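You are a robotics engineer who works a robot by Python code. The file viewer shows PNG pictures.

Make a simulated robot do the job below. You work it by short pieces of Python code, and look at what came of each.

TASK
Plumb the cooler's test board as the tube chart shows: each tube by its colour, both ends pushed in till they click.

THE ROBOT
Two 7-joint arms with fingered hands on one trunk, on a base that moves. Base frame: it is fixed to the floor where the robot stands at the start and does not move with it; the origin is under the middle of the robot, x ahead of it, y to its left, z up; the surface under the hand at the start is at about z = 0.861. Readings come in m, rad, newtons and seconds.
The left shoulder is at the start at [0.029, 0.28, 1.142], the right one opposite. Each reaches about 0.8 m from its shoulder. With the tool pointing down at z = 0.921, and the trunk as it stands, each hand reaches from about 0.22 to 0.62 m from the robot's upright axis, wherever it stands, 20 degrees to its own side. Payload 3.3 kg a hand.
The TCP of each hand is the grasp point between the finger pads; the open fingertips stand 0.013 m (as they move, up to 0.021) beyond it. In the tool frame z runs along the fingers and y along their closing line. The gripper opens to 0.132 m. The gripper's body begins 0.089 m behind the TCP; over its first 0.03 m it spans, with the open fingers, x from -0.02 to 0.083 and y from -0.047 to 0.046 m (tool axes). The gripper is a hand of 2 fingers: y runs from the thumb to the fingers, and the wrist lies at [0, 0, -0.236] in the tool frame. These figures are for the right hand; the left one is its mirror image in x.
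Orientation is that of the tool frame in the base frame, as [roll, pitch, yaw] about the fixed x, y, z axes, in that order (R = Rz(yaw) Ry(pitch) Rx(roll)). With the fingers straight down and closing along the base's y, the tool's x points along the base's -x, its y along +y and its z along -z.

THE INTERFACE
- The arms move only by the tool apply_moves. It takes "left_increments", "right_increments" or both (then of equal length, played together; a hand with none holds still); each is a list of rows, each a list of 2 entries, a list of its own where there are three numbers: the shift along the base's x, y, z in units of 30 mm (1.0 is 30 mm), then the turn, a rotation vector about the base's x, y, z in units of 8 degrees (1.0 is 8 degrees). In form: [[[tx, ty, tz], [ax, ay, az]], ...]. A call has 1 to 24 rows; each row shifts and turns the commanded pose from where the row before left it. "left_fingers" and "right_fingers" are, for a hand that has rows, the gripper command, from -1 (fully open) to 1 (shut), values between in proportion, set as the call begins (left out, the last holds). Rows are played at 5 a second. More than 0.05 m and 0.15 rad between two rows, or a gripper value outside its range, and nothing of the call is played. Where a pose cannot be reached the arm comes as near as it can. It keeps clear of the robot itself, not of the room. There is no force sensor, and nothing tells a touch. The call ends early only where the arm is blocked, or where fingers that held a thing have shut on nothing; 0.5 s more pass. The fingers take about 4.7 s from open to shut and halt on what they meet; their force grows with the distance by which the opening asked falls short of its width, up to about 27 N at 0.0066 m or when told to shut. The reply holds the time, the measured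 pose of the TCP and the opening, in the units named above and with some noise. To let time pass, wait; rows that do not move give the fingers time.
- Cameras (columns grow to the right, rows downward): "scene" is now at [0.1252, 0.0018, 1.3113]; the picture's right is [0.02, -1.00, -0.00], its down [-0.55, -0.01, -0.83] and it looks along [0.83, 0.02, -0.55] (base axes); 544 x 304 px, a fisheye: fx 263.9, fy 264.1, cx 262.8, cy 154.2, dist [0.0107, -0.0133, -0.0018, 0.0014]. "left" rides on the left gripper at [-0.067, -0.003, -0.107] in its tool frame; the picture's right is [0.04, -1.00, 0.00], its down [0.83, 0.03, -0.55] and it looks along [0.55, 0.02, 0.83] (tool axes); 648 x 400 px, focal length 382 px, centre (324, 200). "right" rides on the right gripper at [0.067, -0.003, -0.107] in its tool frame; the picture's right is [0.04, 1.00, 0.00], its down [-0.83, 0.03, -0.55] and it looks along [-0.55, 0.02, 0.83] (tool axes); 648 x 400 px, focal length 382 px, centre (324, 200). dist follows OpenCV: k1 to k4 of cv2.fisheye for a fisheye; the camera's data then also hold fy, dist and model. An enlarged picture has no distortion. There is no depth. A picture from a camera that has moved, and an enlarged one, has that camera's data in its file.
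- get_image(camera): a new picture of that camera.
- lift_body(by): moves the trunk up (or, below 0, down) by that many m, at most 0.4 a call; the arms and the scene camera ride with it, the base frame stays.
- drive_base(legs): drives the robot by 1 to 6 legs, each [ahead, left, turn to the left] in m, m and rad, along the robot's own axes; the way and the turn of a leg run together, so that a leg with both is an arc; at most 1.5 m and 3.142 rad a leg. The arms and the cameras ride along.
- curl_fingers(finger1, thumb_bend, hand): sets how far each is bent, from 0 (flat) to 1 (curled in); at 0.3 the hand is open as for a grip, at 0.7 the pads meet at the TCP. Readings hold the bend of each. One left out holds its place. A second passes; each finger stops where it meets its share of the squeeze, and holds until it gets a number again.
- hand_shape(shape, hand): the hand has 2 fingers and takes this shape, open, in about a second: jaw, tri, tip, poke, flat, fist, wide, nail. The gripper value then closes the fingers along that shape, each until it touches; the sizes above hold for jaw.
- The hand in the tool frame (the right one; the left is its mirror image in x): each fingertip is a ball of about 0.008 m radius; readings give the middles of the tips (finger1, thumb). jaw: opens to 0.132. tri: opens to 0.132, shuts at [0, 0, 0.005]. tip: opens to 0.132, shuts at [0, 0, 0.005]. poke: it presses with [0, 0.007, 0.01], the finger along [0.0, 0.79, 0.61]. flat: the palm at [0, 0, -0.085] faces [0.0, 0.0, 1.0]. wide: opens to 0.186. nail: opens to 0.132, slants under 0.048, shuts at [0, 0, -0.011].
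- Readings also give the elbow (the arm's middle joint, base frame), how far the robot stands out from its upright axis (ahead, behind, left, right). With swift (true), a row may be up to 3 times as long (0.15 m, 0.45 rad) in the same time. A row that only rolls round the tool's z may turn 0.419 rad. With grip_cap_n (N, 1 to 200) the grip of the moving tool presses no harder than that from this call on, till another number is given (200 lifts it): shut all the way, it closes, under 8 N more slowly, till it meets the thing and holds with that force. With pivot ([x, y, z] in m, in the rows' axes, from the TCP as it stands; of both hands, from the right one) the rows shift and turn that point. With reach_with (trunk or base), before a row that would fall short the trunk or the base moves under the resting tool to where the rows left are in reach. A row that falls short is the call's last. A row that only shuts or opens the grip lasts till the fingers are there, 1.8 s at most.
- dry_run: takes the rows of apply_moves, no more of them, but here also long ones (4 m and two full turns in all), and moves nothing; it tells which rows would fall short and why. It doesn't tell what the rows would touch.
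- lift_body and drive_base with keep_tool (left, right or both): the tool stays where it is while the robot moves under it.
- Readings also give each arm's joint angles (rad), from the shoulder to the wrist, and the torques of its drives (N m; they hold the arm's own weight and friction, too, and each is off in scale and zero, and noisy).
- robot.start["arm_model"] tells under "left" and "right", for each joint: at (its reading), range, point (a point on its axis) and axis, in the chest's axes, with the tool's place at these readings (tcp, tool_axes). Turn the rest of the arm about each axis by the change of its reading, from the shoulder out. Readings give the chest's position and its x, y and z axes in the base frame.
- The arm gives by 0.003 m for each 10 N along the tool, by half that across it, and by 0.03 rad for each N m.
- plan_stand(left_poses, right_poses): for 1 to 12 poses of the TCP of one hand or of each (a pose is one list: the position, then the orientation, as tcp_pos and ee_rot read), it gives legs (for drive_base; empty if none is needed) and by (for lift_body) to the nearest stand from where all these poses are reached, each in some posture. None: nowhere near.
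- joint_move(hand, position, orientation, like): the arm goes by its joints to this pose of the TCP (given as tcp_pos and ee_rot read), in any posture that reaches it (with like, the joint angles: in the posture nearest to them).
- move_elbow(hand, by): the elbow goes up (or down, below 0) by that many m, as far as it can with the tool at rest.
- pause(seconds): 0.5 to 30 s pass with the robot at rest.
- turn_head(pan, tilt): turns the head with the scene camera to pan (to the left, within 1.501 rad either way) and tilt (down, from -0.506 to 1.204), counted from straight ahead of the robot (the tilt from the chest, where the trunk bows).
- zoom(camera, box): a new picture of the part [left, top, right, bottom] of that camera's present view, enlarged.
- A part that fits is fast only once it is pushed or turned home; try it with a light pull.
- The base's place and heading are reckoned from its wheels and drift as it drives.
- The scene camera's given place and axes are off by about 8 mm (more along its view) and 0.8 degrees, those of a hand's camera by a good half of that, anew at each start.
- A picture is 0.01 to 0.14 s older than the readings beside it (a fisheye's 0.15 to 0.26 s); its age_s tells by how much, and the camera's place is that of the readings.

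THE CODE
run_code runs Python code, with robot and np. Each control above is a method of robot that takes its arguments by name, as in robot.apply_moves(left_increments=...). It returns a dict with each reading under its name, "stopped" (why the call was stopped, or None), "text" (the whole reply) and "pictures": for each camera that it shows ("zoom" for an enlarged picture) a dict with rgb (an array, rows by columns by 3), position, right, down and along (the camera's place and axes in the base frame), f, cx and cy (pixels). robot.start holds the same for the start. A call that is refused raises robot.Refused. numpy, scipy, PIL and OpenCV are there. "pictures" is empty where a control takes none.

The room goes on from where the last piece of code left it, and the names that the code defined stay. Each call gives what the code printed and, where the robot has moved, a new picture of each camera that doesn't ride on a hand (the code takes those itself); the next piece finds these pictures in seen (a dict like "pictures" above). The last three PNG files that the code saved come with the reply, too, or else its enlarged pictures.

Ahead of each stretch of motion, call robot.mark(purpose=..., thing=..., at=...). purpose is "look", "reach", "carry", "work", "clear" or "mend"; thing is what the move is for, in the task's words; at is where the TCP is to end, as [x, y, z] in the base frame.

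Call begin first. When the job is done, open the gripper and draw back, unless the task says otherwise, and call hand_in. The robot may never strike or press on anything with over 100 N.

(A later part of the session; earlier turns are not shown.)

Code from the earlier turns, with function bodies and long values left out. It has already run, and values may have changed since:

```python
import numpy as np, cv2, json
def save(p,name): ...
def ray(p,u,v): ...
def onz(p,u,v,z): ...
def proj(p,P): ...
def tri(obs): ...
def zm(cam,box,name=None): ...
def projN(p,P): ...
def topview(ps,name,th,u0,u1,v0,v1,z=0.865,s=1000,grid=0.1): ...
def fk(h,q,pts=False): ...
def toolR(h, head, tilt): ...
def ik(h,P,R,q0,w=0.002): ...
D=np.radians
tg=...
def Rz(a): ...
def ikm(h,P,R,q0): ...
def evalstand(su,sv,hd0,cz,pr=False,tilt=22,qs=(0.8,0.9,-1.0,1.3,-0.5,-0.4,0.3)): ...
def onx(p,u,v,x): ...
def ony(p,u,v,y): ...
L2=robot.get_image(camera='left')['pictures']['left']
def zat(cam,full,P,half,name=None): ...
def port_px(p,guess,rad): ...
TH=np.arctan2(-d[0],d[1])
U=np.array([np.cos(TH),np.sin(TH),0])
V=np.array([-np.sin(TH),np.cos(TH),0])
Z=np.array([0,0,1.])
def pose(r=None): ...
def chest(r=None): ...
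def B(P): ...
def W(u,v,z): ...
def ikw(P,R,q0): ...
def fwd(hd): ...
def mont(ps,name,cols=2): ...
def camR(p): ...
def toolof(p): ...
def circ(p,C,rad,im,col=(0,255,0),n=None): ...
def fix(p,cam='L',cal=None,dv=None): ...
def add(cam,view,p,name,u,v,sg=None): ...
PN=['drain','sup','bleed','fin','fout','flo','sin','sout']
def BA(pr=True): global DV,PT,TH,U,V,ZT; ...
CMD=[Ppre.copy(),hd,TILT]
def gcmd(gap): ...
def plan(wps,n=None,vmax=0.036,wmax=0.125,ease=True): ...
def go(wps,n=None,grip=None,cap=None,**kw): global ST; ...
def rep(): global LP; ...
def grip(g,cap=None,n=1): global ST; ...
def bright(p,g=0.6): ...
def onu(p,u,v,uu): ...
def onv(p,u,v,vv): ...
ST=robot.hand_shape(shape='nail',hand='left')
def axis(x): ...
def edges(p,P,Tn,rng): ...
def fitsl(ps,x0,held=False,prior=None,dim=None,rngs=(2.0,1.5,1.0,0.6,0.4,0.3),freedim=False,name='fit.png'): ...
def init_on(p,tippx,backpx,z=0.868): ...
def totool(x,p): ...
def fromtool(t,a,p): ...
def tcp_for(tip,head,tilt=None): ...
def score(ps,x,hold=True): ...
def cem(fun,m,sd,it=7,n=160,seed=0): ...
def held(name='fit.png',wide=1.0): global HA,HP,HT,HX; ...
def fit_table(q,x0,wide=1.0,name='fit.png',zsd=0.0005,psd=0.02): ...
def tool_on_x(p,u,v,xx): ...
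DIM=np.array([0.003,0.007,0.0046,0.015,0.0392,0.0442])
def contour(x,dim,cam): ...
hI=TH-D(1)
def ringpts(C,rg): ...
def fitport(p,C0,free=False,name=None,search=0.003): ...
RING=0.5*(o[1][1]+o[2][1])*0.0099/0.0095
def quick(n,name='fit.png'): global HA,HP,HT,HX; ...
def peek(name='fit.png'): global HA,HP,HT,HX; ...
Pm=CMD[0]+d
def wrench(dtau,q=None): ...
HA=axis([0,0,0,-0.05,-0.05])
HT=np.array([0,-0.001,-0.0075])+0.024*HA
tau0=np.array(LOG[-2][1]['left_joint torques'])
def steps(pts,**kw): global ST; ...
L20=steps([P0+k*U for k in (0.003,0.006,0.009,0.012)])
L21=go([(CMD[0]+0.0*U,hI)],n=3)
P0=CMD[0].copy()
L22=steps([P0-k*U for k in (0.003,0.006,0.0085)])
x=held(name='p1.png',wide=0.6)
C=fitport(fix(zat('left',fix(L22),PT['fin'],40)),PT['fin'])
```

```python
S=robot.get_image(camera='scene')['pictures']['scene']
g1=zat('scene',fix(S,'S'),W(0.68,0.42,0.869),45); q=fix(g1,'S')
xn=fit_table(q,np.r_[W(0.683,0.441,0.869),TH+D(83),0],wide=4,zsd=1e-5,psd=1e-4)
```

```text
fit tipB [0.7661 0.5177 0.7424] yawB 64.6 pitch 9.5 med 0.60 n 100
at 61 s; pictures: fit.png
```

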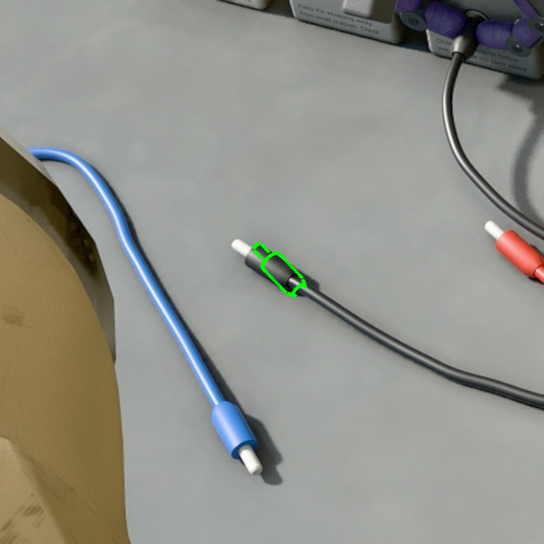

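```python
DIM=DIM*1.017
xn=init_on(q,(235,244),(300,287)); print(B(xn[:3]),np.degrees(xn[3]-TH))
def margins(dz,du=0,dv=0,tl=6,pr=False):
    out={}; sh=du*U+dv*V+dz*Z
    for n in PN:
        q_,e,m=ikw(PT[n]-0.009*U-0.01*Z-sh,toolR('left',TH,D(tl)),[1.3,1.0,-2.05,1.0,-0.8,0.2,0.7]); out[n]=round(float(m if e<0.001 else -e),2)
        if pr: print(n,np.round(q_,2))
    for n in ('bkn','yA','yB','rR','blf','bln'):
        u,v,z,h=tg[n]; q_,e,m=ikw(W(u,v-0.025,0.88)-sh,toolR('left',TH+D(h),D(4)),[1.3,1.0,-2.05,1.0,-0.8,0.2,0.7+D(h)]); out[n]=round(float(m if e<0.001 else -e),2)
        if pr: print(n,np.round(q_,2))
    return out
for dz,du in [(0,0),(-0.06,0),(-0.12,0),(-0.18,0),(0,0.05),(-0.06,0.05),(-0.04,0.07)]: print(dz,du,margins(dz,du))
print(B(np.r_[ST['robot x, y, heading'][:2],0]), B(onz(fix(L2),400,66,0.861)), B(onz(fix(L2),250,175,0.861)))
```

```text
[0.686  0.4558 0.868 ] 73.01590725603586
0 0 {'drain': -0.02, 'sup': 0.36, 'bleed': 0.5, 'fin': 0.52, 'fout': 0.52, 'flo': 0.47, 'sin': -0.01, 'sout': -0.03, 'bkn': 0.5, 'yA': -0.01, 'yB': -0.01, 'rR': 0.5, 'blf': 0.5, 'bln': 0.43}
-0.06 0 {'drain': -0.0, 'sup': 0.5, 'bleed': 0.48, 'fin': 0.46, 'fout': 0.45, 'flo': 0.43, 'sin': -0.0, 'sout': -0.02, 'bkn': 0.45, 'yA': -0.0, 'yB': -0.0, 'rR': 0.42, 'blf': 0.33, 'bln': 0.26}
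-0.12 0 {'drain': -0.0, 'sup': 0.31, 'bleed': 0.31, 'fin': 0.33, 'fout': 0.34, 'flo': 0.35, 'sin': 0.27, 'sout': -0.01, 'bkn': 0.49, 'yA': 0.31, 'yB': -0.0, 'rR': 0.31, 'blf': 0.18, 'bln': 0.11}
-0.18 0 {'drain': -0.01, 'sup': 0.11, 'bleed': 0.14, 'fin': 0.2, 'fout': 0.24, 'flo': 0.27, 'sin': 0.26, 'sout': -0.01, 'bkn': 0.44, 'yA': 0.27, 'yB': 0.23, 'rR': 0.21, 'blf': 0.09, 'bln': 0.01}
0 0.05 {'drain': 0.4, 'sup': 0.5, 'bleed': 0.51, 'fin': 0.57, 'fout': 0.52, 'flo': 0.5, 'sin': 0.48, 'sout': -0.01, 'bkn': 0.5, 'yA': 0.47, 'yB': 0.36, 'rR': 0.5, 'blf': 0.37, 'bln': 0.35}
-0.06 0.05 {'drain': 0.5, 'sup': 0.5, 'bleed': 0.47, 'fin': 0.45, 'fout': 0.45, 'flo': 0.44, 'sin': 0.42, 'sout': -0.0, 'bkn': 0.46, 'yA': 0.41, 'yB': 0.42, 'rR': 0.41, 'blf': 0.19, 'bln': 0.17}
-0.04 0.07 {'drain': 0.5, 'sup': 0.56, 'bleed': 0.5, 'fin': 0.5, 'fout': 0.48, 'flo': 0.46, 'sin': 0.44, 'sout': 0.38, 'bkn': 0.45, 'yA': 0.44, 'yB': 0.45, 'rR': 0.44, 'blf': 0.2, 'bln': 0.2}
[0.1944 0.0573 0.    ] [ 0.4402 -0.0853  0.861 ] [0.4342 0.2512 0.861 ]
at 61 s; pictures: none, as the robot has not moved
```

```python
print(margins(0,0.042,0.025)); print(margins(0,0.042,-0.06))
robot.mark(purpose='clear',thing='black tube',at=(CMD[0]-0.04*U+0.04*Z).tolist())
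grip(gcmd(0.028),cap=200)
TILT=D(4); BALL=np.array([0.0,-0.0005,-0.0105])
def gpose(x,s=0.029,z=0.8565):
    P=x[:3]-s*axis(x)-toolR('left',x[3],TILT)@BALL; P[2]=z; return P
Pg=gpose(xn,z=0.89)
robot.mark(purpose='reach',thing='black tube, other end',at=Pg.tolist())
go([(CMD[0]-0.02*U+0.03*Z,hI,D(9)),(W(0.74,0.405,0.93),TH+D(45)),(Pg,xn[3])])
ST=robot.drive_base(legs=[[*(Rz(-ST['robot x, y, heading'][2])@(0.042*U+0.025*V))[:2].tolist(),0]],keep_tool='left'); print(ST['stopped'],ST['robot x, y, heading'])
L23=rep(); save(L23,'l.png')
def look_table(x0,wide=2.0,name='fit.png',**kw):
    p=zat('left',fix(LP),x0[:3]-0.022*axis(x0),66); return fit_table(fix(p),x0,wide=wide,name=name,**kw)
xn2=look_table(xn,3)
```

```text
{'drain': 0.47, 'sup': 0.51, 'bleed': 0.51, 'fin': 0.55, 'fout': 0.52, 'flo': 0.5, 'sin': -0.0, 'sout': -0.02, 'bkn': 0.5, 'yA': -0.0, 'yB': -0.01, 'rR': 0.5, 'blf': 0.35, 'bln': 0.31}
{'drain': -0.02, 'sup': 0.5, 'bleed': 0.51, 'fin': 0.51, 'fout': 0.56, 'flo': 0.51, 'sin': 0.5, 'sout': 0.4, 'bkn': 0.5, 'yA': 0.5, 'yB': 0.5, 'rR': 0.52, 'blf': 0.5, 'bln': 0.5}
None
t 61.8 cmdB [0.8482 0.38   0.8931] err mm [-1.6  1.6 -0.3] [-3.   1.2 -0.4] rot [ 0.002  0.002 -0.004] gap 0.027 tips [[0.0001, 0.0227, -0.0115], [-0.0005, -0.0233, -0.0112]] 
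   q [1.312, 1.11, -2.058, 0.977, -0.752, 0.187, 0.599] tau [9.2, 3.28, 3.37, -1.57, 0.1, -0.03, 0.05]
t 65.6 cmdB [0.6782 0.4286 0.89  ] err mm [ 0.5  0.5 -0.1] [-1.   0.5 -0.5] rot [-0.     0.001 -0.001] gap 0.0272 tips [[0.0001, 0.0227, -0.0115], [-0.0005, -0.0233, -0.0112]] 
   q [1.197, 1.524, -1.958, 1.682, -0.841, -0.159, 1.993] tau [4.35, 3.71, 4.22, -0.14, -0.22, 0.1, 0.02]
None [0.2499, -0.0038, -0.93]
t 67.7 cmdB [0.6782 0.4286 0.89  ] err mm [ 1.   1.  -0.1] [-0.8  2.9 -0.5] rot [-0.001  0.001 -0.001] gap 0.0272 tips [[0.0001, 0.0227, -0.0115], [-0.0005, -0.0233, -0.0112]] 
   q [1.159, 1.548, -1.962, 1.887, -0.831, -0.293, 2.119] tau [3.06, 4.59, 3.62, 1.12, -0.2, -0.06, 0.08]
fit tipB [0.6846 0.4605 0.8665] yawB 73.5 pitch 0.1 med 0.21 n 102
at 68 s; pictures: scene, l.png, fit.png
```

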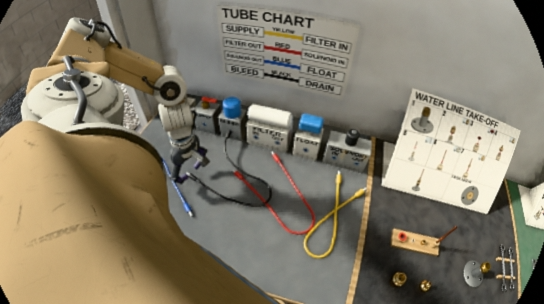

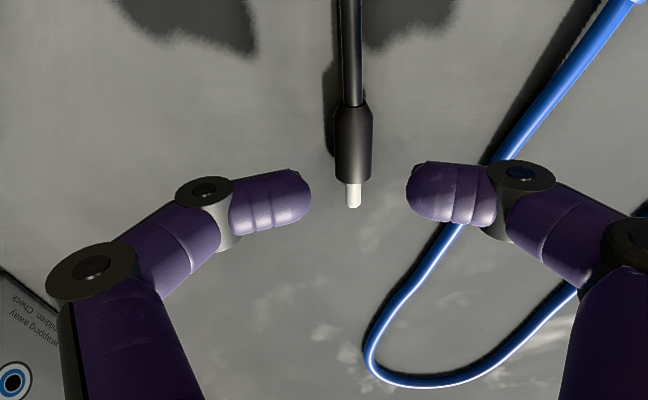

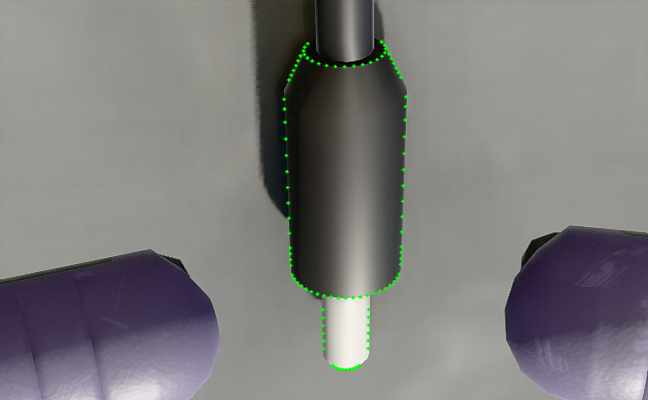

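```python
def pick(x,s=0.029,z=0.8565,cap=200):
    global HT,HA
    Pg=CMD[0]+gpose(x,s)-toolof(LP)[0]; Pg[2]=z
    h=CMD[1]+(x[3]-CMD[1]+np.pi)%(2*np.pi)-np.pi
    go([(Pg,h)],n=5); grip(1.0,cap=cap)
    HA=axis([0,0,0,0,TILT]); HT=np.array([0,-0.001,-0.0098])+s*HA
    return held(wide=0.8)
o_=fix(LP)['position']; xn2[:3]=o_+(xn2[:3]-o_)*(0.868-o_[2])/(xn2[2]-o_[2])
x=pick(xn2)
```

```text
t 69.1 cmdB [0.6776 0.4292 0.8565] err mm [-0.5  1.   3.7] [-0.4  1.1  2.4] rot [ 0.001  0.005 -0.   ] gap 0.0297 tips [[0.0003, 0.0218, -0.012], [-0.0001, -0.0223, -0.0122]] 
   q [1.077, 1.464, -2.004, 1.789, -0.7, -0.283, 2.11] tau [2.56, 2.89, 2.42, 1.13, 0.41, 0.66, 0.02]
None
t 71.5 cmdB [0.6776 0.4292 0.8565] err mm [0.9 1.8 0.8] [-0.7  2.   1.5] rot [0.001 0.003 0.001] gap 0.0121 tips [[-0.0004, 0.0126, -0.014], [0.0002, -0.0113, -0.0136]] 
   q [1.072, 1.461, -2.005, 1.787, -0.695, -0.284, 2.112] tau [3.72, 4.64, 3.0, 0.82, 0.15, 0.14, 0.04]
fit tipB [0.6849 0.4557 0.862 ] yawB 66.3 pitch -14.6 med 0.61 n 54 
  in tool tip [ 0.026   0.0008 -0.0022] yaw -7.5 pitch -18.5 gripped at s=0.0277 y=-0.0026 z=-0.0110
at 72 s; pictures: scene, fit.png
```

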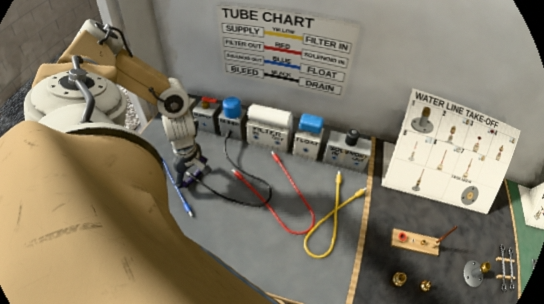

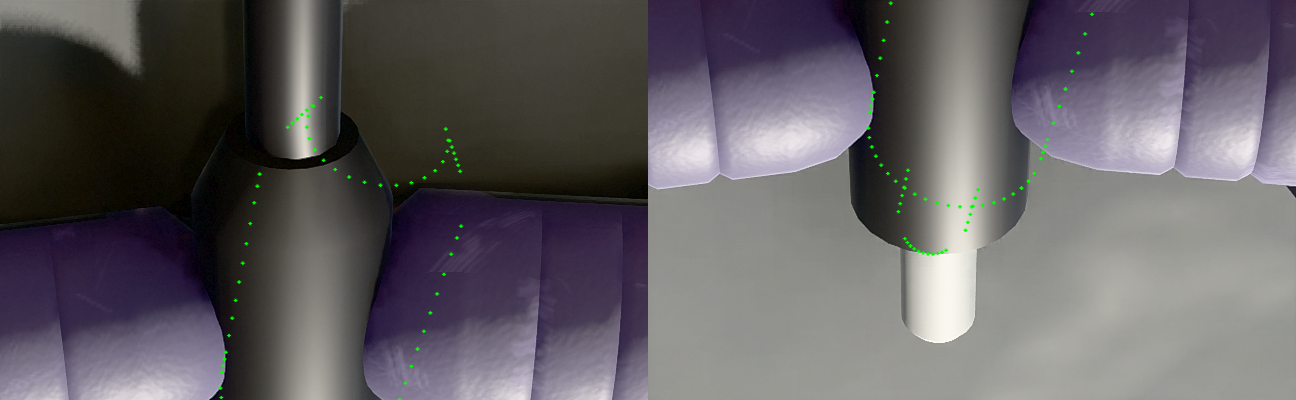

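```python
def held(name='fit.png',wide=0.0,grid=True,lo=195):
    global HT,HA,HP,HX
    HP=[zm('left',[281,120,443,220]),zm('left',[281,lo,443,lo+100])]; ps=[fix(p) for p in HP]; P,R_=toolof(HP[0])
    def mk(y):
        a=axis([0,0,0,y[3],y[4]]); t=np.array([0,y[1],y[2]])+y[0]*a; d=R_@a; return np.r_[P+R_@t,np.arctan2(d[1],d[0]),np.arcsin(d[2])]
    s=HT[0]/HA[0]; g=HT-s*HA; y=np.array([s,g[1],g[2],np.arctan2(HA[1],HA[0]),np.arcsin(HA[2])]); f=lambda y:score(ps,mk(y))
    if grid:
        y=max([y+[a,b,0,0,0] for a in np.arange(-.004,.0041,.0005) for b in np.arange(-.0025,.0026,.0005)]+[y+[0,0,c,a,b] for a in np.arange(-.12,.121,.02) for b in np.arange(-.12,.061,.03) for c in (0,0.001)],key=f)
    y=cem(f,y,np.array([.0004,.0003,.0006,.025,.03])+np.array([.001,.0005,.0005,.1,.15])*wide,it=5,n=100)
    x=fitsl(ps,mk(y),held=True,name=name,rngs=(1.0,0.6,0.6,0.4,0.3)); HT,HA=totool(x,HP[0]); HX=x
    s=HT[0]/HA[0]; print('  in tool tip',HT,'yaw %.1f pitch %.1f'%(np.degrees(np.arctan2(-HA[1],HA[0])),np.degrees(-np.arcsin(HA[2]))),'gripped at s=%.4f y=%.4f z=%.4f'%(s,*(HT-s*HA)[1:]))
    return x
HA=axis([0,0,0,0,TILT]); HT=np.array([0,-0.001,-0.0098])+0.029*HA
x=held(name=None)
def aim(n,name='fit.png',**kw):
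    global PC
    x=held(name=None,**kw); p=fix(zat('left',fix(LP),PT[n],50)); PC=fitport(p,PT[n],search=0.006)
    ims=[]
    for q in (fix(HP[0]),p):
        im=bright(q,0.7).copy()
        for a in np.stack(projN(q,np.vstack([contour(x,DIM,q['position'])[0],ringpts(PC,RING)[0]])),1): cv2.circle(im,(int(a[0]*8),int(a[1]*8)),7,(0,255,0),-1,cv2.LINE_AA,3)
        ims.append(im)
    mont(ims,name); print('port-tip mm',np.round(1e3*B(PC-x[:3]),1)); return PC
if abs(x[4])<0.05 and abs(x[3]-xn2[3])<0.08:
    TILT=D(6); hI=TH-D(1.5)
    Pt=tcp_for(PT['drain']-0.014*U,hI)
    robot.mark(purpose='carry',thing='black tube, other end',at=Pt.tolist())
    P0=CMD[0].copy()
    L24=go([(P0+0.015*Z,CMD[1],D(4)),(W(0.72,0.51,0.905),TH+D(45)),(Pt,hI)]); save(L24,'l.png'); aim('drain')
```

```text
fit tipB [0.6859 0.4602 0.8687] yawB 73.8 pitch 0.5 med 0.22 n 83 
  in tool tip [ 0.031   0.0004 -0.0086] yaw 0.3 pitch -3.5 gripped at s=0.0311 y=0.0005 z=-0.0105
t 74.9 cmdB [0.8167 0.5778 0.8888] err mm [-0.1  0.2 -0.4] [-0.4  0.9 -0.3] rot [-0.    -0.002 -0.005] gap 0.011 tips [[0.0009, 0.0127, -0.0125], [0.0, -0.0112, -0.0131]] 
   q [0.997, 1.381, -1.929, 0.855, -0.618, 0.428, 0.312] tau [4.64, 7.52, 2.16, -2.82, -0.01, -0.01, 0.02]
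fit tipB [0.8466 0.5781 0.8997] yawB -0.4 pitch 3.4 med 0.34 n 87 
  in tool tip [ 0.0312 -0.0004 -0.008 ] yaw 1.4 pitch -2.7 gripped at s=0.0313 y=0.0004 z=-0.0094
port [0.8642 0.5743 0.9002] med 0.34 dist 0.1498 
port-tip mm [17.6 -3.9  0.5]
at 75 s; pictures: scene, l.png, fit.png
```

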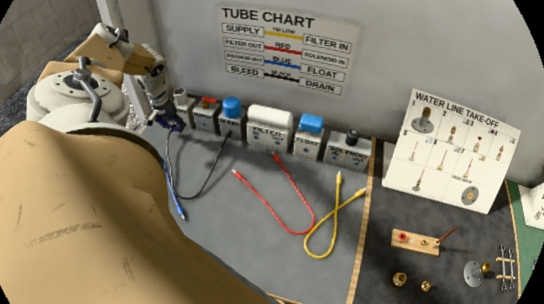

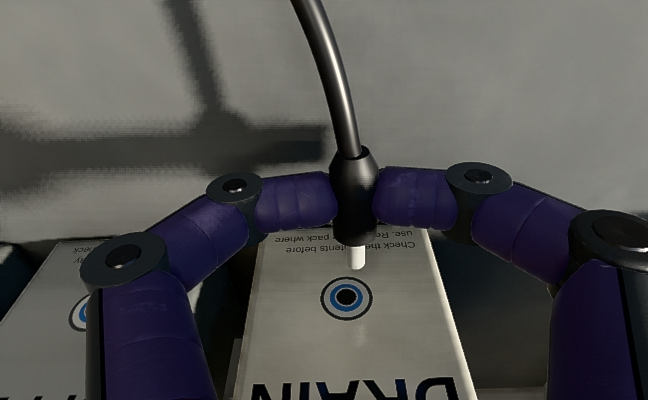

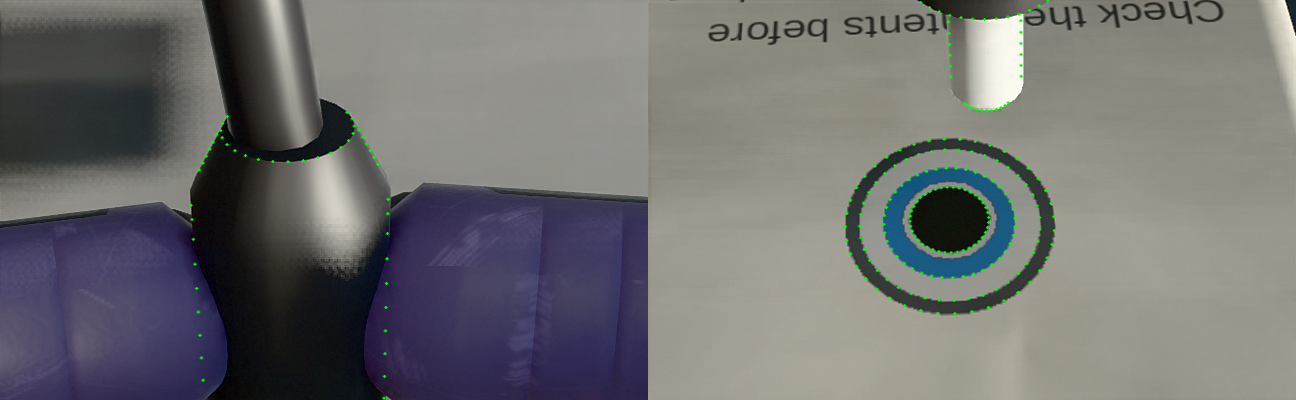

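```python
def tomouth(n,gap=0.003,tilt=None,head=None,dz=0.0003,thing='tube'):
    global TILT,tau0
    R0=toolR('left',CMD[1],CMD[2]); TILT=CMD[2] if tilt is None else tilt; head=CMD[1] if head is None else head
    Pt=CMD[0]+(PC-HX[:3])-gap*U+dz*Z+(R0-toolR('left',head,TILT))@HT
    robot.mark(purpose='work',thing=thing,at=(Pt+(gap+0.015)*U).tolist())
    PT[n]=PC.copy()
    go([(Pt,head)],n=4); tau0=np.array(ST['left_joint torques']); return aim(n,grid=False)
tomouth('drain',tilt=D(4),thing='black tube into DRAIN'); z_=zat('left',fix(LP),PT['drain'],33,'z.png')
```

```text
t 76.6 cmdB [0.831  0.574  0.8907] err mm [ 0.7  1.9 -0.1] [-2.1  1.1 -0.9] rot [-0.003  0.001 -0.004] gap 0.011 tips [[0.0009, 0.0127, -0.0125], [0.0, -0.0112, -0.0131]] 
   q [1.066, 1.269, -2.066, 0.668, -0.641, 0.569, 0.321] tau [5.59, 6.93, 1.81, -3.07, -0.09, 0.0, -0.01]
fit tipB [0.8594 0.5746 0.8999] yawB -0.3 pitch 1.3 med 0.28 n 86 
  in tool tip [ 0.0312 -0.0004 -0.008 ] yaw 1.5 pitch -2.6 gripped at s=0.0313 y=0.0003 z=-0.0094
port [0.8631 0.5735 0.8993] med 0.38 dist 0.1394 
port-tip mm [ 3.6 -1.2 -0.7]
at 77 s; pictures: scene, fit.png, z.png
```

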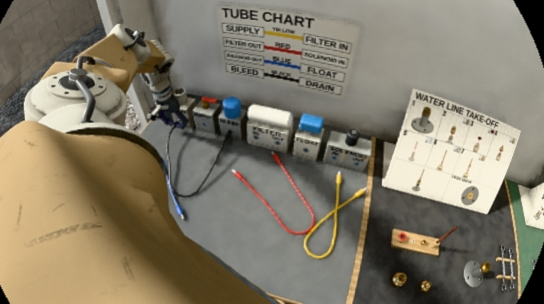

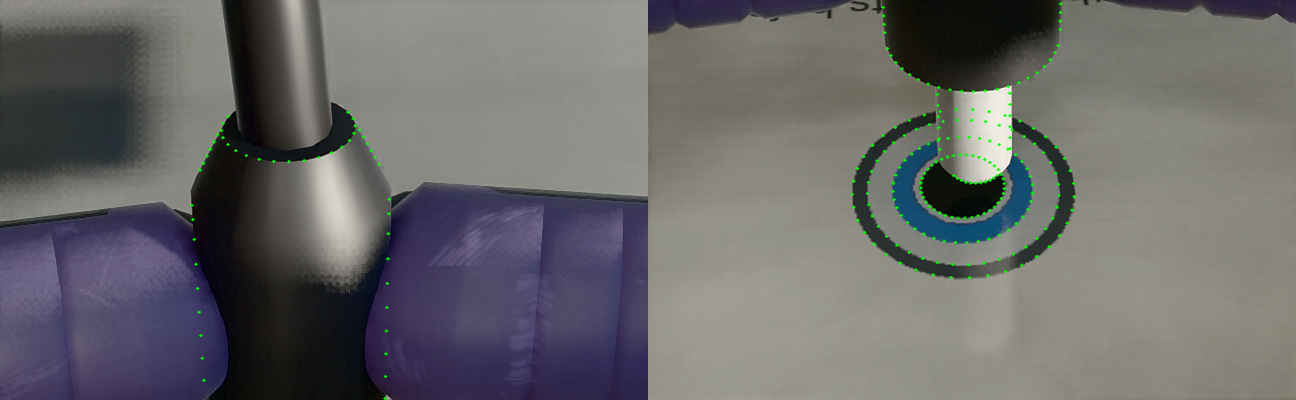

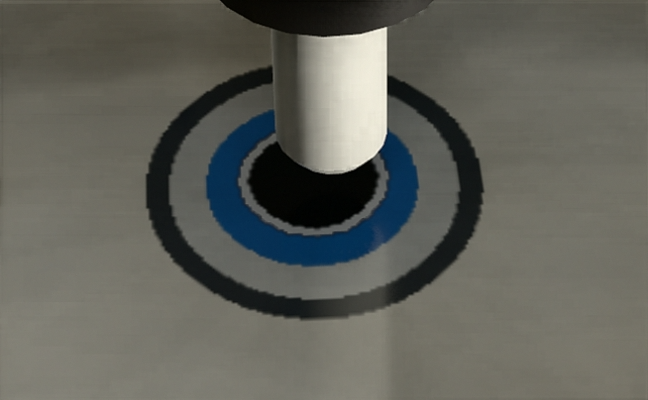

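```python
def force(): return wrench(np.array(ST['left_joint torques'])-tau0)[2]
def errB(): return B(0.5*(toolof(LP)[0]+pose()[0])-CMD[0])
def push(dz=0.0005):
    global Pm
    d=PC-HX[:3]+dz*Z; Pm=CMD[0]+d; g=d@U
    steps([Pm-max(g-0.0005,0.002)*U,Pm-0.001*U,Pm+0.0015*U,Pm+0.004*U]); f=force(); print('F',f); peek('p1.png')
    if f[0]>5.5: print('blocked?'); return False
    return home()
def home(d=0.019):
    steps([Pm+k*U for k in (0.008,0.012,0.016,d)]); print('F',force(),'depth by arm',d+errB()[0]+0.0005); peek('p2.png'); return True
def pull(thing):
    P0=CMD[0].copy(); d=-errB()[0]+0.004; robot.mark(purpose='work',thing=thing+', light pull',at=(P0-d*U).tolist())
    steps([P0-k*d*U for k in (0.35,0.7,1)]); print('F',force()); peek('p3.png')
if push(): pull('black tube in DRAIN')
```

```text
t 78.0 cmdB [0.8386 0.5728 0.8905] err mm [-0.5  2.1 -0.2] [-2.4  2.  -0.2] rot [-0.001  0.004 -0.004] gap 0.0101 tips [[0.0009, 0.0127, -0.0125], [0.0, -0.0112, -0.0131]] 
   q [1.045, 1.211, -2.091, 0.567, -0.627, 0.639, 0.333] tau [5.77, 6.65, 1.57, -3.89, 0.41, -0.06, 0.07]
F [ 1.7141 -0.0044  0.8661]
t 79.0 cmdB [0.8536 0.5728 0.8905] err mm [-4.4  2.1 -1.4] [-3.3  2.   0.4] rot [-0.001  0.006 -0.004] gap 0.0101 tips [[0.0009, 0.0127, -0.0125], [0.0, -0.0112, -0.0131]] 
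   q [0.958, 1.08, -2.203, 0.312, -0.501, 0.848, 0.457] tau [10.24, 7.46, 2.74, -7.41, 2.66, -1.92, 0.06]
F [14.1351  1.9978  2.0784] depth by arm 0.015680859673945793
t 79.8 cmdB [0.8458 0.5728 0.8905] err mm [ 2.8  1.8 -0.2] [ 2.2  1.4 -1.2] rot [-0.002 -0.004 -0.004] gap 0.01 tips [[0.0009, 0.0127, -0.0125], [0.0, -0.0112, -0.0131]] 
   q [1.011, 1.147, -2.112, 0.438, -0.607, 0.721, 0.347] tau [5.18, 6.65, 0.81, -2.32, -0.72, 0.75, 0.0]
F [-3.8219 -1.7946  2.3949]
at 80 s; pictures: scene, p1.png, p2.png, p3.png
```

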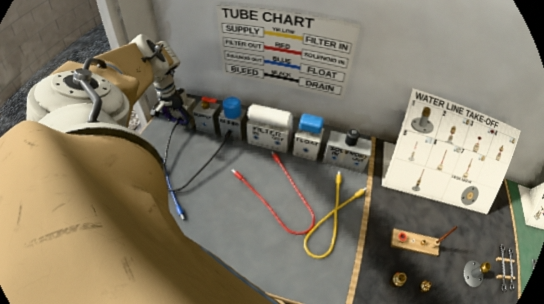

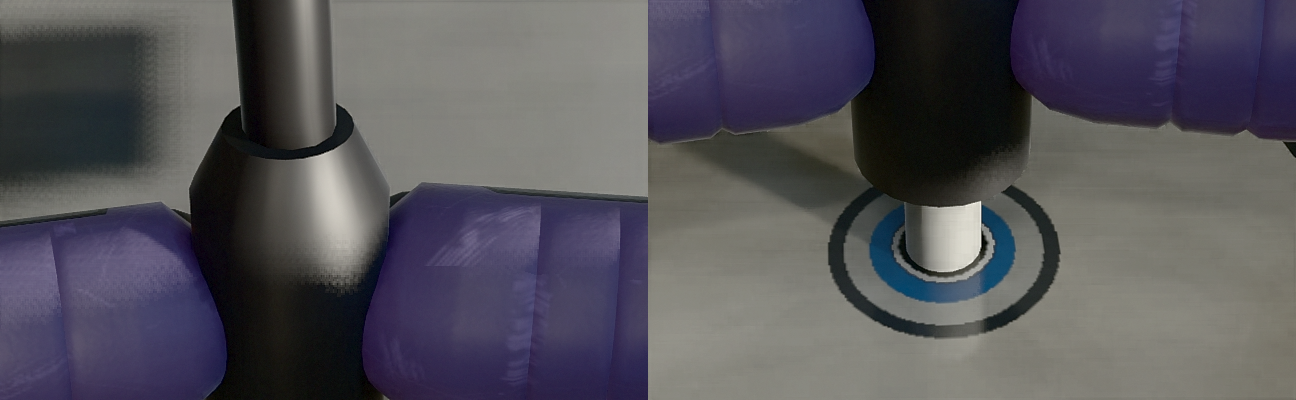

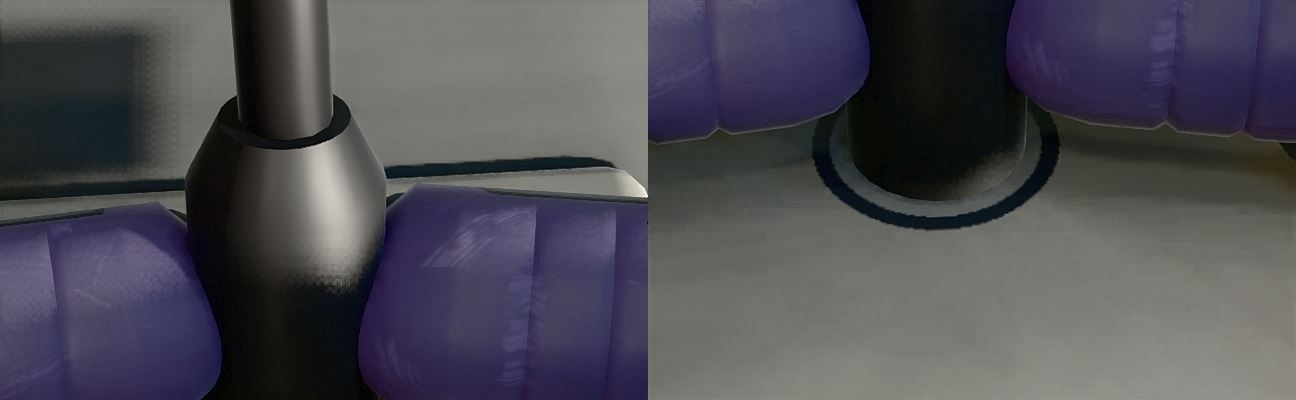

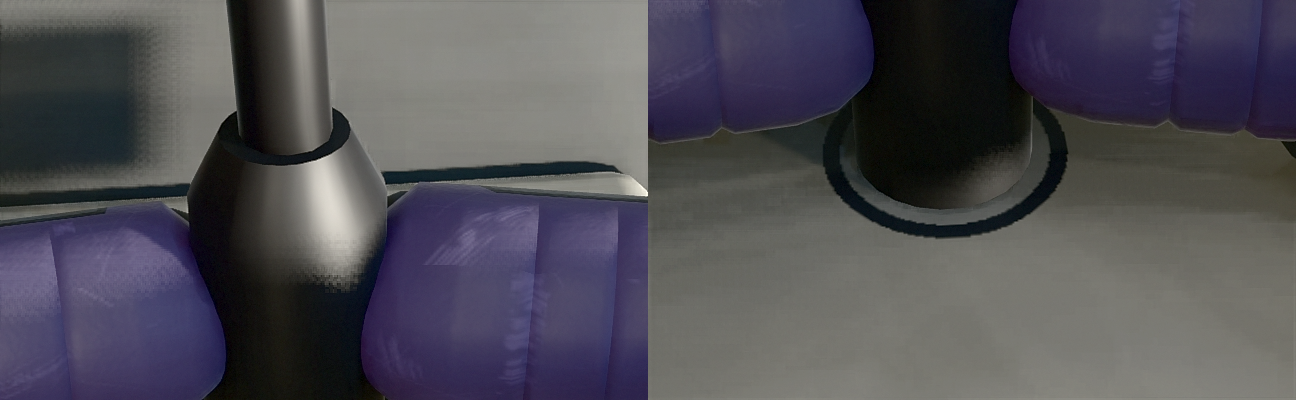

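```python
def survey(name='top.png'):
    global S
    S=robot.get_image(camera='scene')['pictures']['scene']; q=fix(S,'S')
    zs=[fix(zat('scene',q,W(u,v,0.865),62),'S') for u,v in [(0.58,0.5),(0.58,0.25),(0.58,0.03),(0.78,0.52),(0.78,0.28),(0.78,0.04)]]
    topview([q]+zs,name,TH,0.42,0.98,-0.16,0.76,z=0.868,s=1250); return zs
zs=survey()
g2=fix(zat('scene',fix(S,'S'),W(0.8,0.0,0.868),42,'z.png'),'S')
```

```text
at 80 s; pictures: top.png, z.png
```

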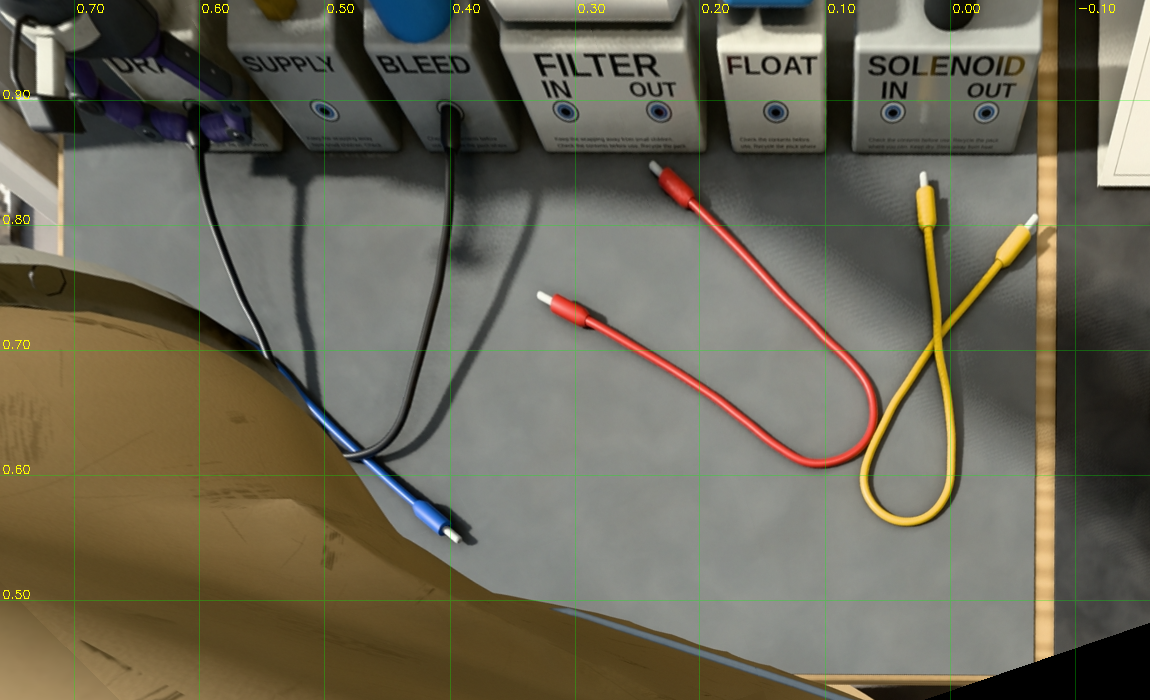

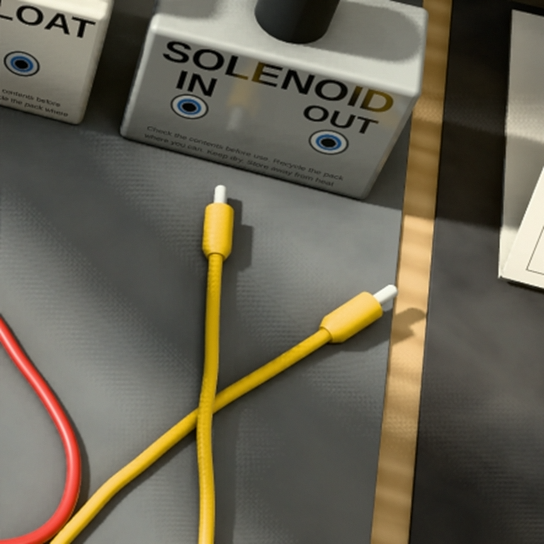

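```python
xa=init_on(g2,(221,188),(217,255)); print(B(xa[:3]),np.degrees(xa[3]-TH))
def release(thing):
    robot.mark(purpose='clear',thing=thing,at=(CMD[0]-0.03*U+0.04*Z).tolist()); grip(gcmd(0.028),cap=200)
release('black tube')
TILT=D(4); Pg=gpose(xa,s=0.028,z=0.89)
robot.mark(purpose='reach',thing='yellow tube',at=Pg.tolist())
go([(CMD[0]-0.025*U+0.035*Z,CMD[1]),(W(0.78,0.45,0.95),TH),(W(0.78,0.24,0.95),TH)])
b0=np.array(ST['robot x, y, heading'])
def carry_cmd(b0,b1):
    Rr=Rz(b1[2]-b0[2]); CMD[0]=Rr@(CMD[0]-np.r_[b0[:2],0])+np.r_[b1[:2],0]; CMD[1]+=b1[2]-b0[2]
ST=robot.drive_base(legs=[[*(Rz(-b0[2])@(-0.095*V))[:2].tolist(),0]]); print(ST['stopped'],ST['robot x, y, heading'],B(np.r_[ST['robot x, y, heading'][:2],0]))
carry_cmd(b0,np.array(ST['robot x, y, heading'])); rep()
L25=go([(W(0.80,0.05,0.925),TH),(Pg,xa[3])]); save(L25,'l.png')
xa2=look_table(xa,3)
for n in ('sin','sout'): fitport(fix(zat('left',fix(LP),PT[n],50)),PT[n],search=0.008); print(B(PT[n]))
```

```text
[0.8408 0.0214 0.868 ] 5.407633425382019
None
t 81.0 cmdB [0.8458 0.5728 0.8905] err mm [ 0.9  1.1 -0. ] [ 0.1  0.8 -0.1] rot [-0.001  0.002 -0.005] gap 0.0274 tips [[0.0006, 0.0212, -0.0104], [-0.0004, -0.0232, -0.0111]] 
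   q [1.012, 1.148, -2.112, 0.443, -0.613, 0.721, 0.344] tau [6.13, 7.85, 1.09, -3.38, -0.09, -0.04, 0.04]
t 84.7 cmdB [0.78 0.24 0.95] err mm [-0.3  0.3  0.1] [-1.   1.6 -0.8] rot [ 0.001  0.004 -0.002] gap 0.0276 tips [[0.0006, 0.0212, -0.0104], [-0.0004, -0.0232, -0.0111]] 
   q [1.421, 1.058, -1.796, 1.677, -1.199, -0.176, 1.196] tau [9.46, 1.45, 5.08, 0.45, -0.05, 0.0, 0.05]
None [0.2186, -0.0948, -0.937] [ 0.2378 -0.015   0.    ]
t 86.4 cmdB [0.7826 0.14   0.95  ] err mm [-1.9  5.5  0. ] [-3.4  6.5 -0.8] rot [0.003 0.004 0.005] gap 0.0276 tips [[0.0006, 0.0212, -0.0104], [-0.0004, -0.0232, -0.0111]] 
   q [1.421, 1.058, -1.796, 1.676, -1.199, -0.176, 1.192] tau [9.25, 1.3, 5.05, 0.41, 0.02, 0.04, 0.01]
t 88.1 cmdB [0.8137 0.0183 0.89  ] err mm [-2.7  5.3  1.1] [-3.7  6.3  2.5] rot [0.005 0.006 0.004] gap 0.0276 tips [[0.0006, 0.0212, -0.0104], [-0.0004, -0.0232, -0.0111]] 
   q [1.299, 0.546, -1.789, 1.047, -1.124, -0.091, 1.208] tau [13.16, 1.28, 4.2, 0.04, -0.02, -0.06, 0.09]
fit tipB [0.8367 0.0253 0.8685] yawB 4.8 pitch -0.2 med 0.27 n 97 
port [0.8577 0.053  0.9013] med 0.39 dist 0.1549 
[0.8607 0.0495 0.9006]
port [ 0.8574 -0.0189  0.9015] med 0.34 dist 0.1514 
[ 0.8607 -0.0211  0.9006]
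at 88 s; pictures: scene, l.png, fit.png
```

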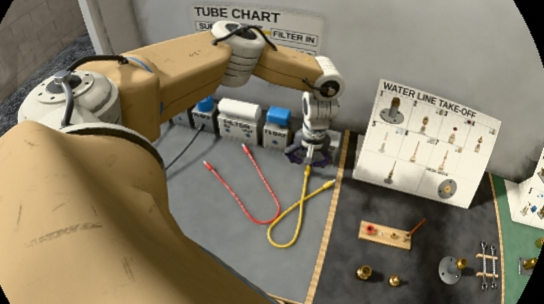

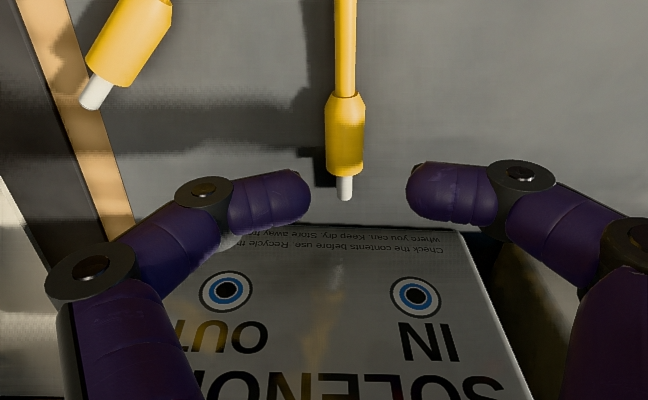

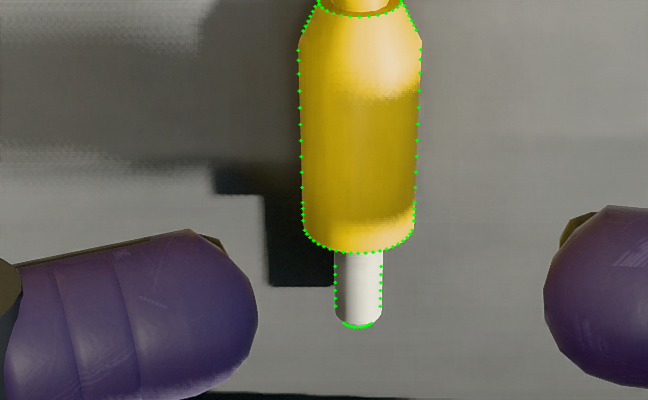

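```python
CMD[0]=CMD[0]+W(-0.0023,0.005,0.001); CMD[1]+=0.004
for n in PN[1:]: PT[n]=PT[n]+W(-0.0027,0.0025,0)
def ontable(x,z=0.8682):
    o_=fix(LP)['position']; x=x.copy(); x[:3]=o_+(x[:3]-o_)*(z-o_[2])/(x[2]-o_[2]); return x
x=pick(xa2)
```

```text
t 89.6 cmdB [0.8099 0.0211 0.8565] err mm [-0.1  1.9  3.6] [-1.6  0.6  3.1] rot [0.005 0.009 0.004] gap 0.0289 tips [[-0.0005, 0.0212, -0.0121], [-0.0003, -0.0236, -0.0121]] 
   q [1.23, 0.476, -1.813, 0.897, -1.047, -0.059, 1.138] tau [11.36, -0.27, 3.05, -0.09, 0.55, 0.12, 0.09]
None
t 91.9 cmdB [0.8099 0.0211 0.8565] err mm [1.8 0.7 0.4] [0.2 1.  1.4] rot [0.004 0.006 0.005] gap 0.0116 tips [[-0.0003, 0.0133, -0.0132], [0.0001, -0.0109, -0.0139]] 
   q [1.227, 0.476, -1.813, 0.897, -1.042, -0.061, 1.138] tau [11.29, 0.75, 3.0, 0.33, -0.02, 0.31, 0.04]
fit tipB [0.8374 0.0238 0.868 ] yawB 4.8 pitch -0.1 med 0.42 n 87 
  in tool tip [ 0.0278  0.0006 -0.0083] yaw -0.3 pitch -3.8 gripped at s=0.0279 y=0.0005 z=-0.0102
at 92 s; pictures: scene, fit.png
```

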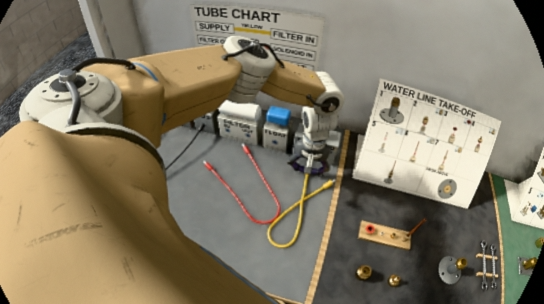

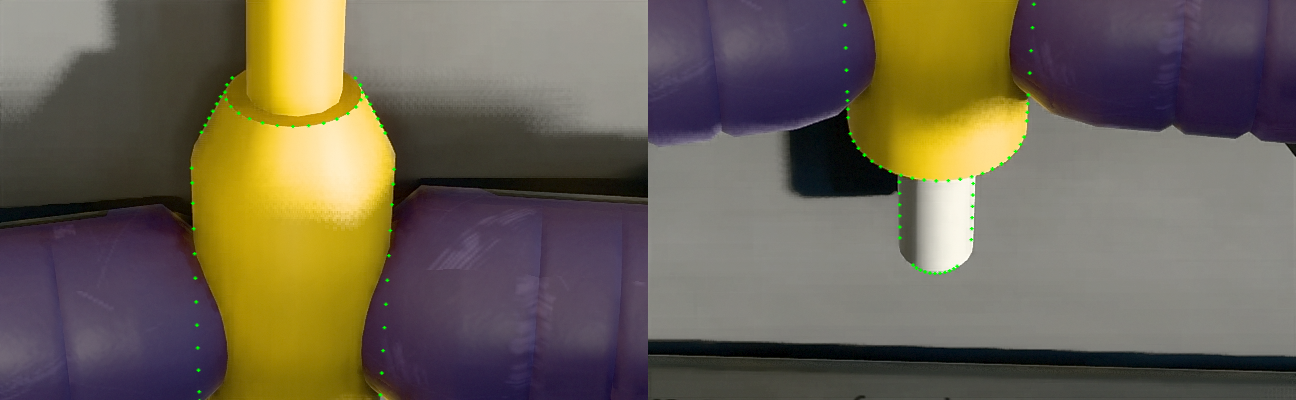

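```python
TILT=D(5); hI=TH-D(1)
Pt=tcp_for(PT['sup']-0.014*U,hI)
robot.mark(purpose='carry',thing='yellow tube',at=Pt.tolist())
P0=CMD[0].copy()
L26=go([(P0+0.02*Z,CMD[1],D(4)),(W(0.765,0.10,0.985),TH+D(15),D(3)),(W(0.76,0.32,0.985),TH+D(35),D(3)),(W(0.785,0.46,0.925),TH+D(15)),(Pt,hI)]); save(L26,'l.png'); aim('sup')
```

```text
t 96.7 cmdB [0.817  0.4849 0.8899] err mm [-0.7 -0.7 -0.5] [-1.4  1.2 -1.1] rot [0.006 0.001 0.002] gap 0.0098 tips [[-0.0003, 0.0133, -0.0132], [0.0005, -0.0107, -0.0124]] 
   q [1.094, 1.361, -2.075, 0.838, -0.599, 0.464, 0.361] tau [4.9, 7.01, 2.29, -2.55, 0.03, -0.05, 0.04]
fit tipB [0.8428 0.4857 0.8983] yawB 0.2 pitch 1.9 med 0.45 n 89 
  in tool tip [ 0.0281 -0.0001 -0.0071] yaw 1.0 pitch -3.1 gripped at s=0.0281 y=0.0004 z=-0.0086
port [0.8635 0.4795 0.8995] med 0.30 dist 0.1497 
port-tip mm [20.7 -6.2  1.2]
at 98 s; pictures: scene, l.png, fit.png
```

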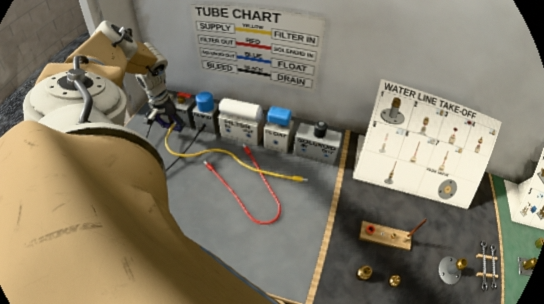

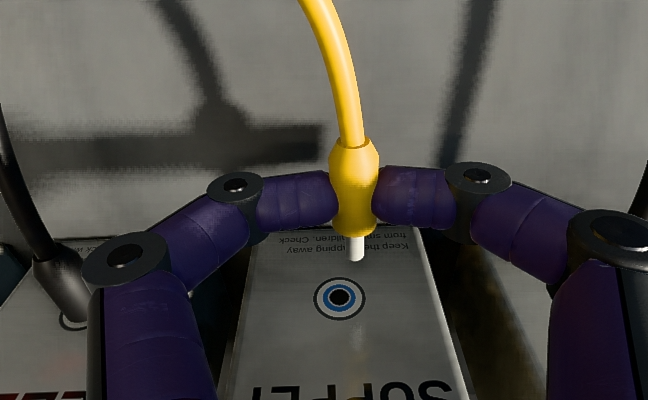

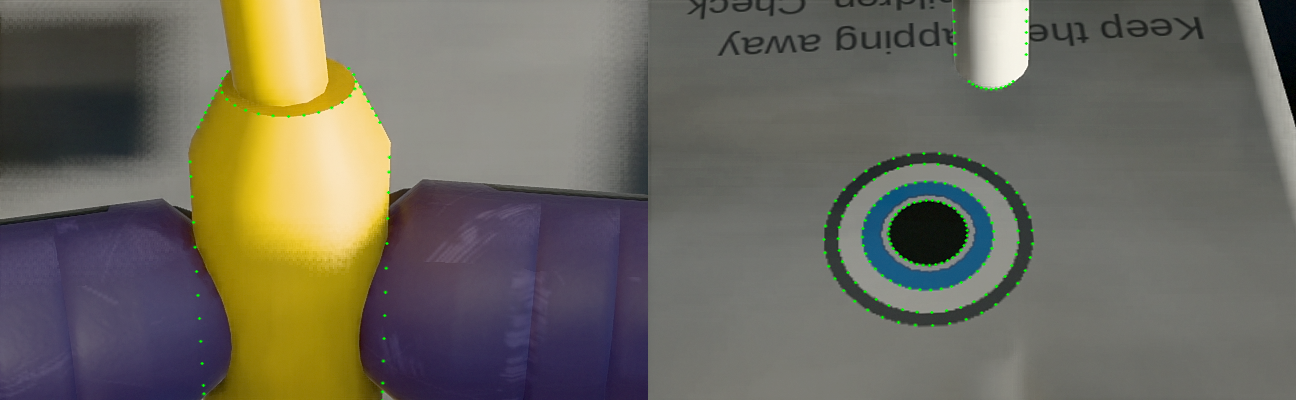

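```python
tomouth('sup',thing='yellow tube into SUPPLY',dz=0.0)
d=B(PC-HX[:3])
if 0.001<d[0]<0.006 and np.abs(d[1:]).max()<0.0025:
    if push(0.0003): pull('yellow tube in SUPPLY')
```

```text
t 99.6 cmdB [0.8347 0.4787 0.8911] err mm [ 0.5 -0.6 -0.2] [-0.7 -0.  -0.5] rot [0.005 0.005 0.001] gap 0.0098 tips [[-0.0003, 0.0133, -0.0132], [0.0005, -0.0107, -0.0124]] 
   q [1.087, 1.271, -2.094, 0.689, -0.614, 0.552, 0.361] tau [5.4, 6.9, 1.78, -2.89, 0.03, -0.08, 0.05]
fit tipB [0.8615 0.4784 0.8999] yawB -0.1 pitch 1.7 med 0.38 n 89 
  in tool tip [ 0.0282 -0.0001 -0.0069] yaw 0.9 pitch -3.0 gripped at s=0.0282 y=0.0003 z=-0.0084
port [0.8626 0.479  0.9006] med 0.40 dist 0.1354 
port-tip mm [1.1 0.6 0.7]
t 102.4 cmdB [0.8398 0.4793 0.8921] err mm [ 0.3  0.6 -0. ] [-0.7 -0.5  0.3] rot [0.004 0.003 0.001] gap 0.0098 tips [[-0.0003, 0.0133, -0.0132], [0.0005, -0.0107, -0.0124]] 
   q [1.077, 1.237, -2.108, 0.623, -0.609, 0.595, 0.363] tau [5.83, 6.77, 1.55, -4.08, 0.45, -0.27, 0.09]
F [1.59   0.4943 1.7796]
t 103.6 cmdB [0.8548 0.4793 0.8921] err mm [-2.4 -0.2  0.2] [-4.5  0.5 -1.6] rot [0.006 0.005 0.001] gap 0.0099 tips [[-0.0003, 0.0133, -0.0132], [0.0005, -0.0107, -0.0124]] 
   q [1.025, 1.134, -2.206, 0.435, -0.513, 0.754, 0.457] tau [8.61, 7.74, 2.38, -6.73, 1.92, -1.49, 0.11]
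F [9.2212 2.1285 4.063 ] depth by arm 0.01606982276437652
t 104.4 cmdB [0.8474 0.4793 0.8921] err mm [3.1 0.5 0.8] [ 3.2  0.1 -1.3] rot [ 0.006 -0.001 -0.001] gap 0.0098 tips [[-0.0003, 0.0133, -0.0132], [0.0005, -0.0107, -0.0124]] 
   q [1.066, 1.183, -2.175, 0.529, -0.557, 0.675, 0.414] tau [4.56, 7.21, 0.32, -2.74, -1.04, 0.42, 0.02]
F [-4.9267 -0.1406  3.2629]
at 104 s; pictures: scene, p1.png, p2.png, p3.png
```

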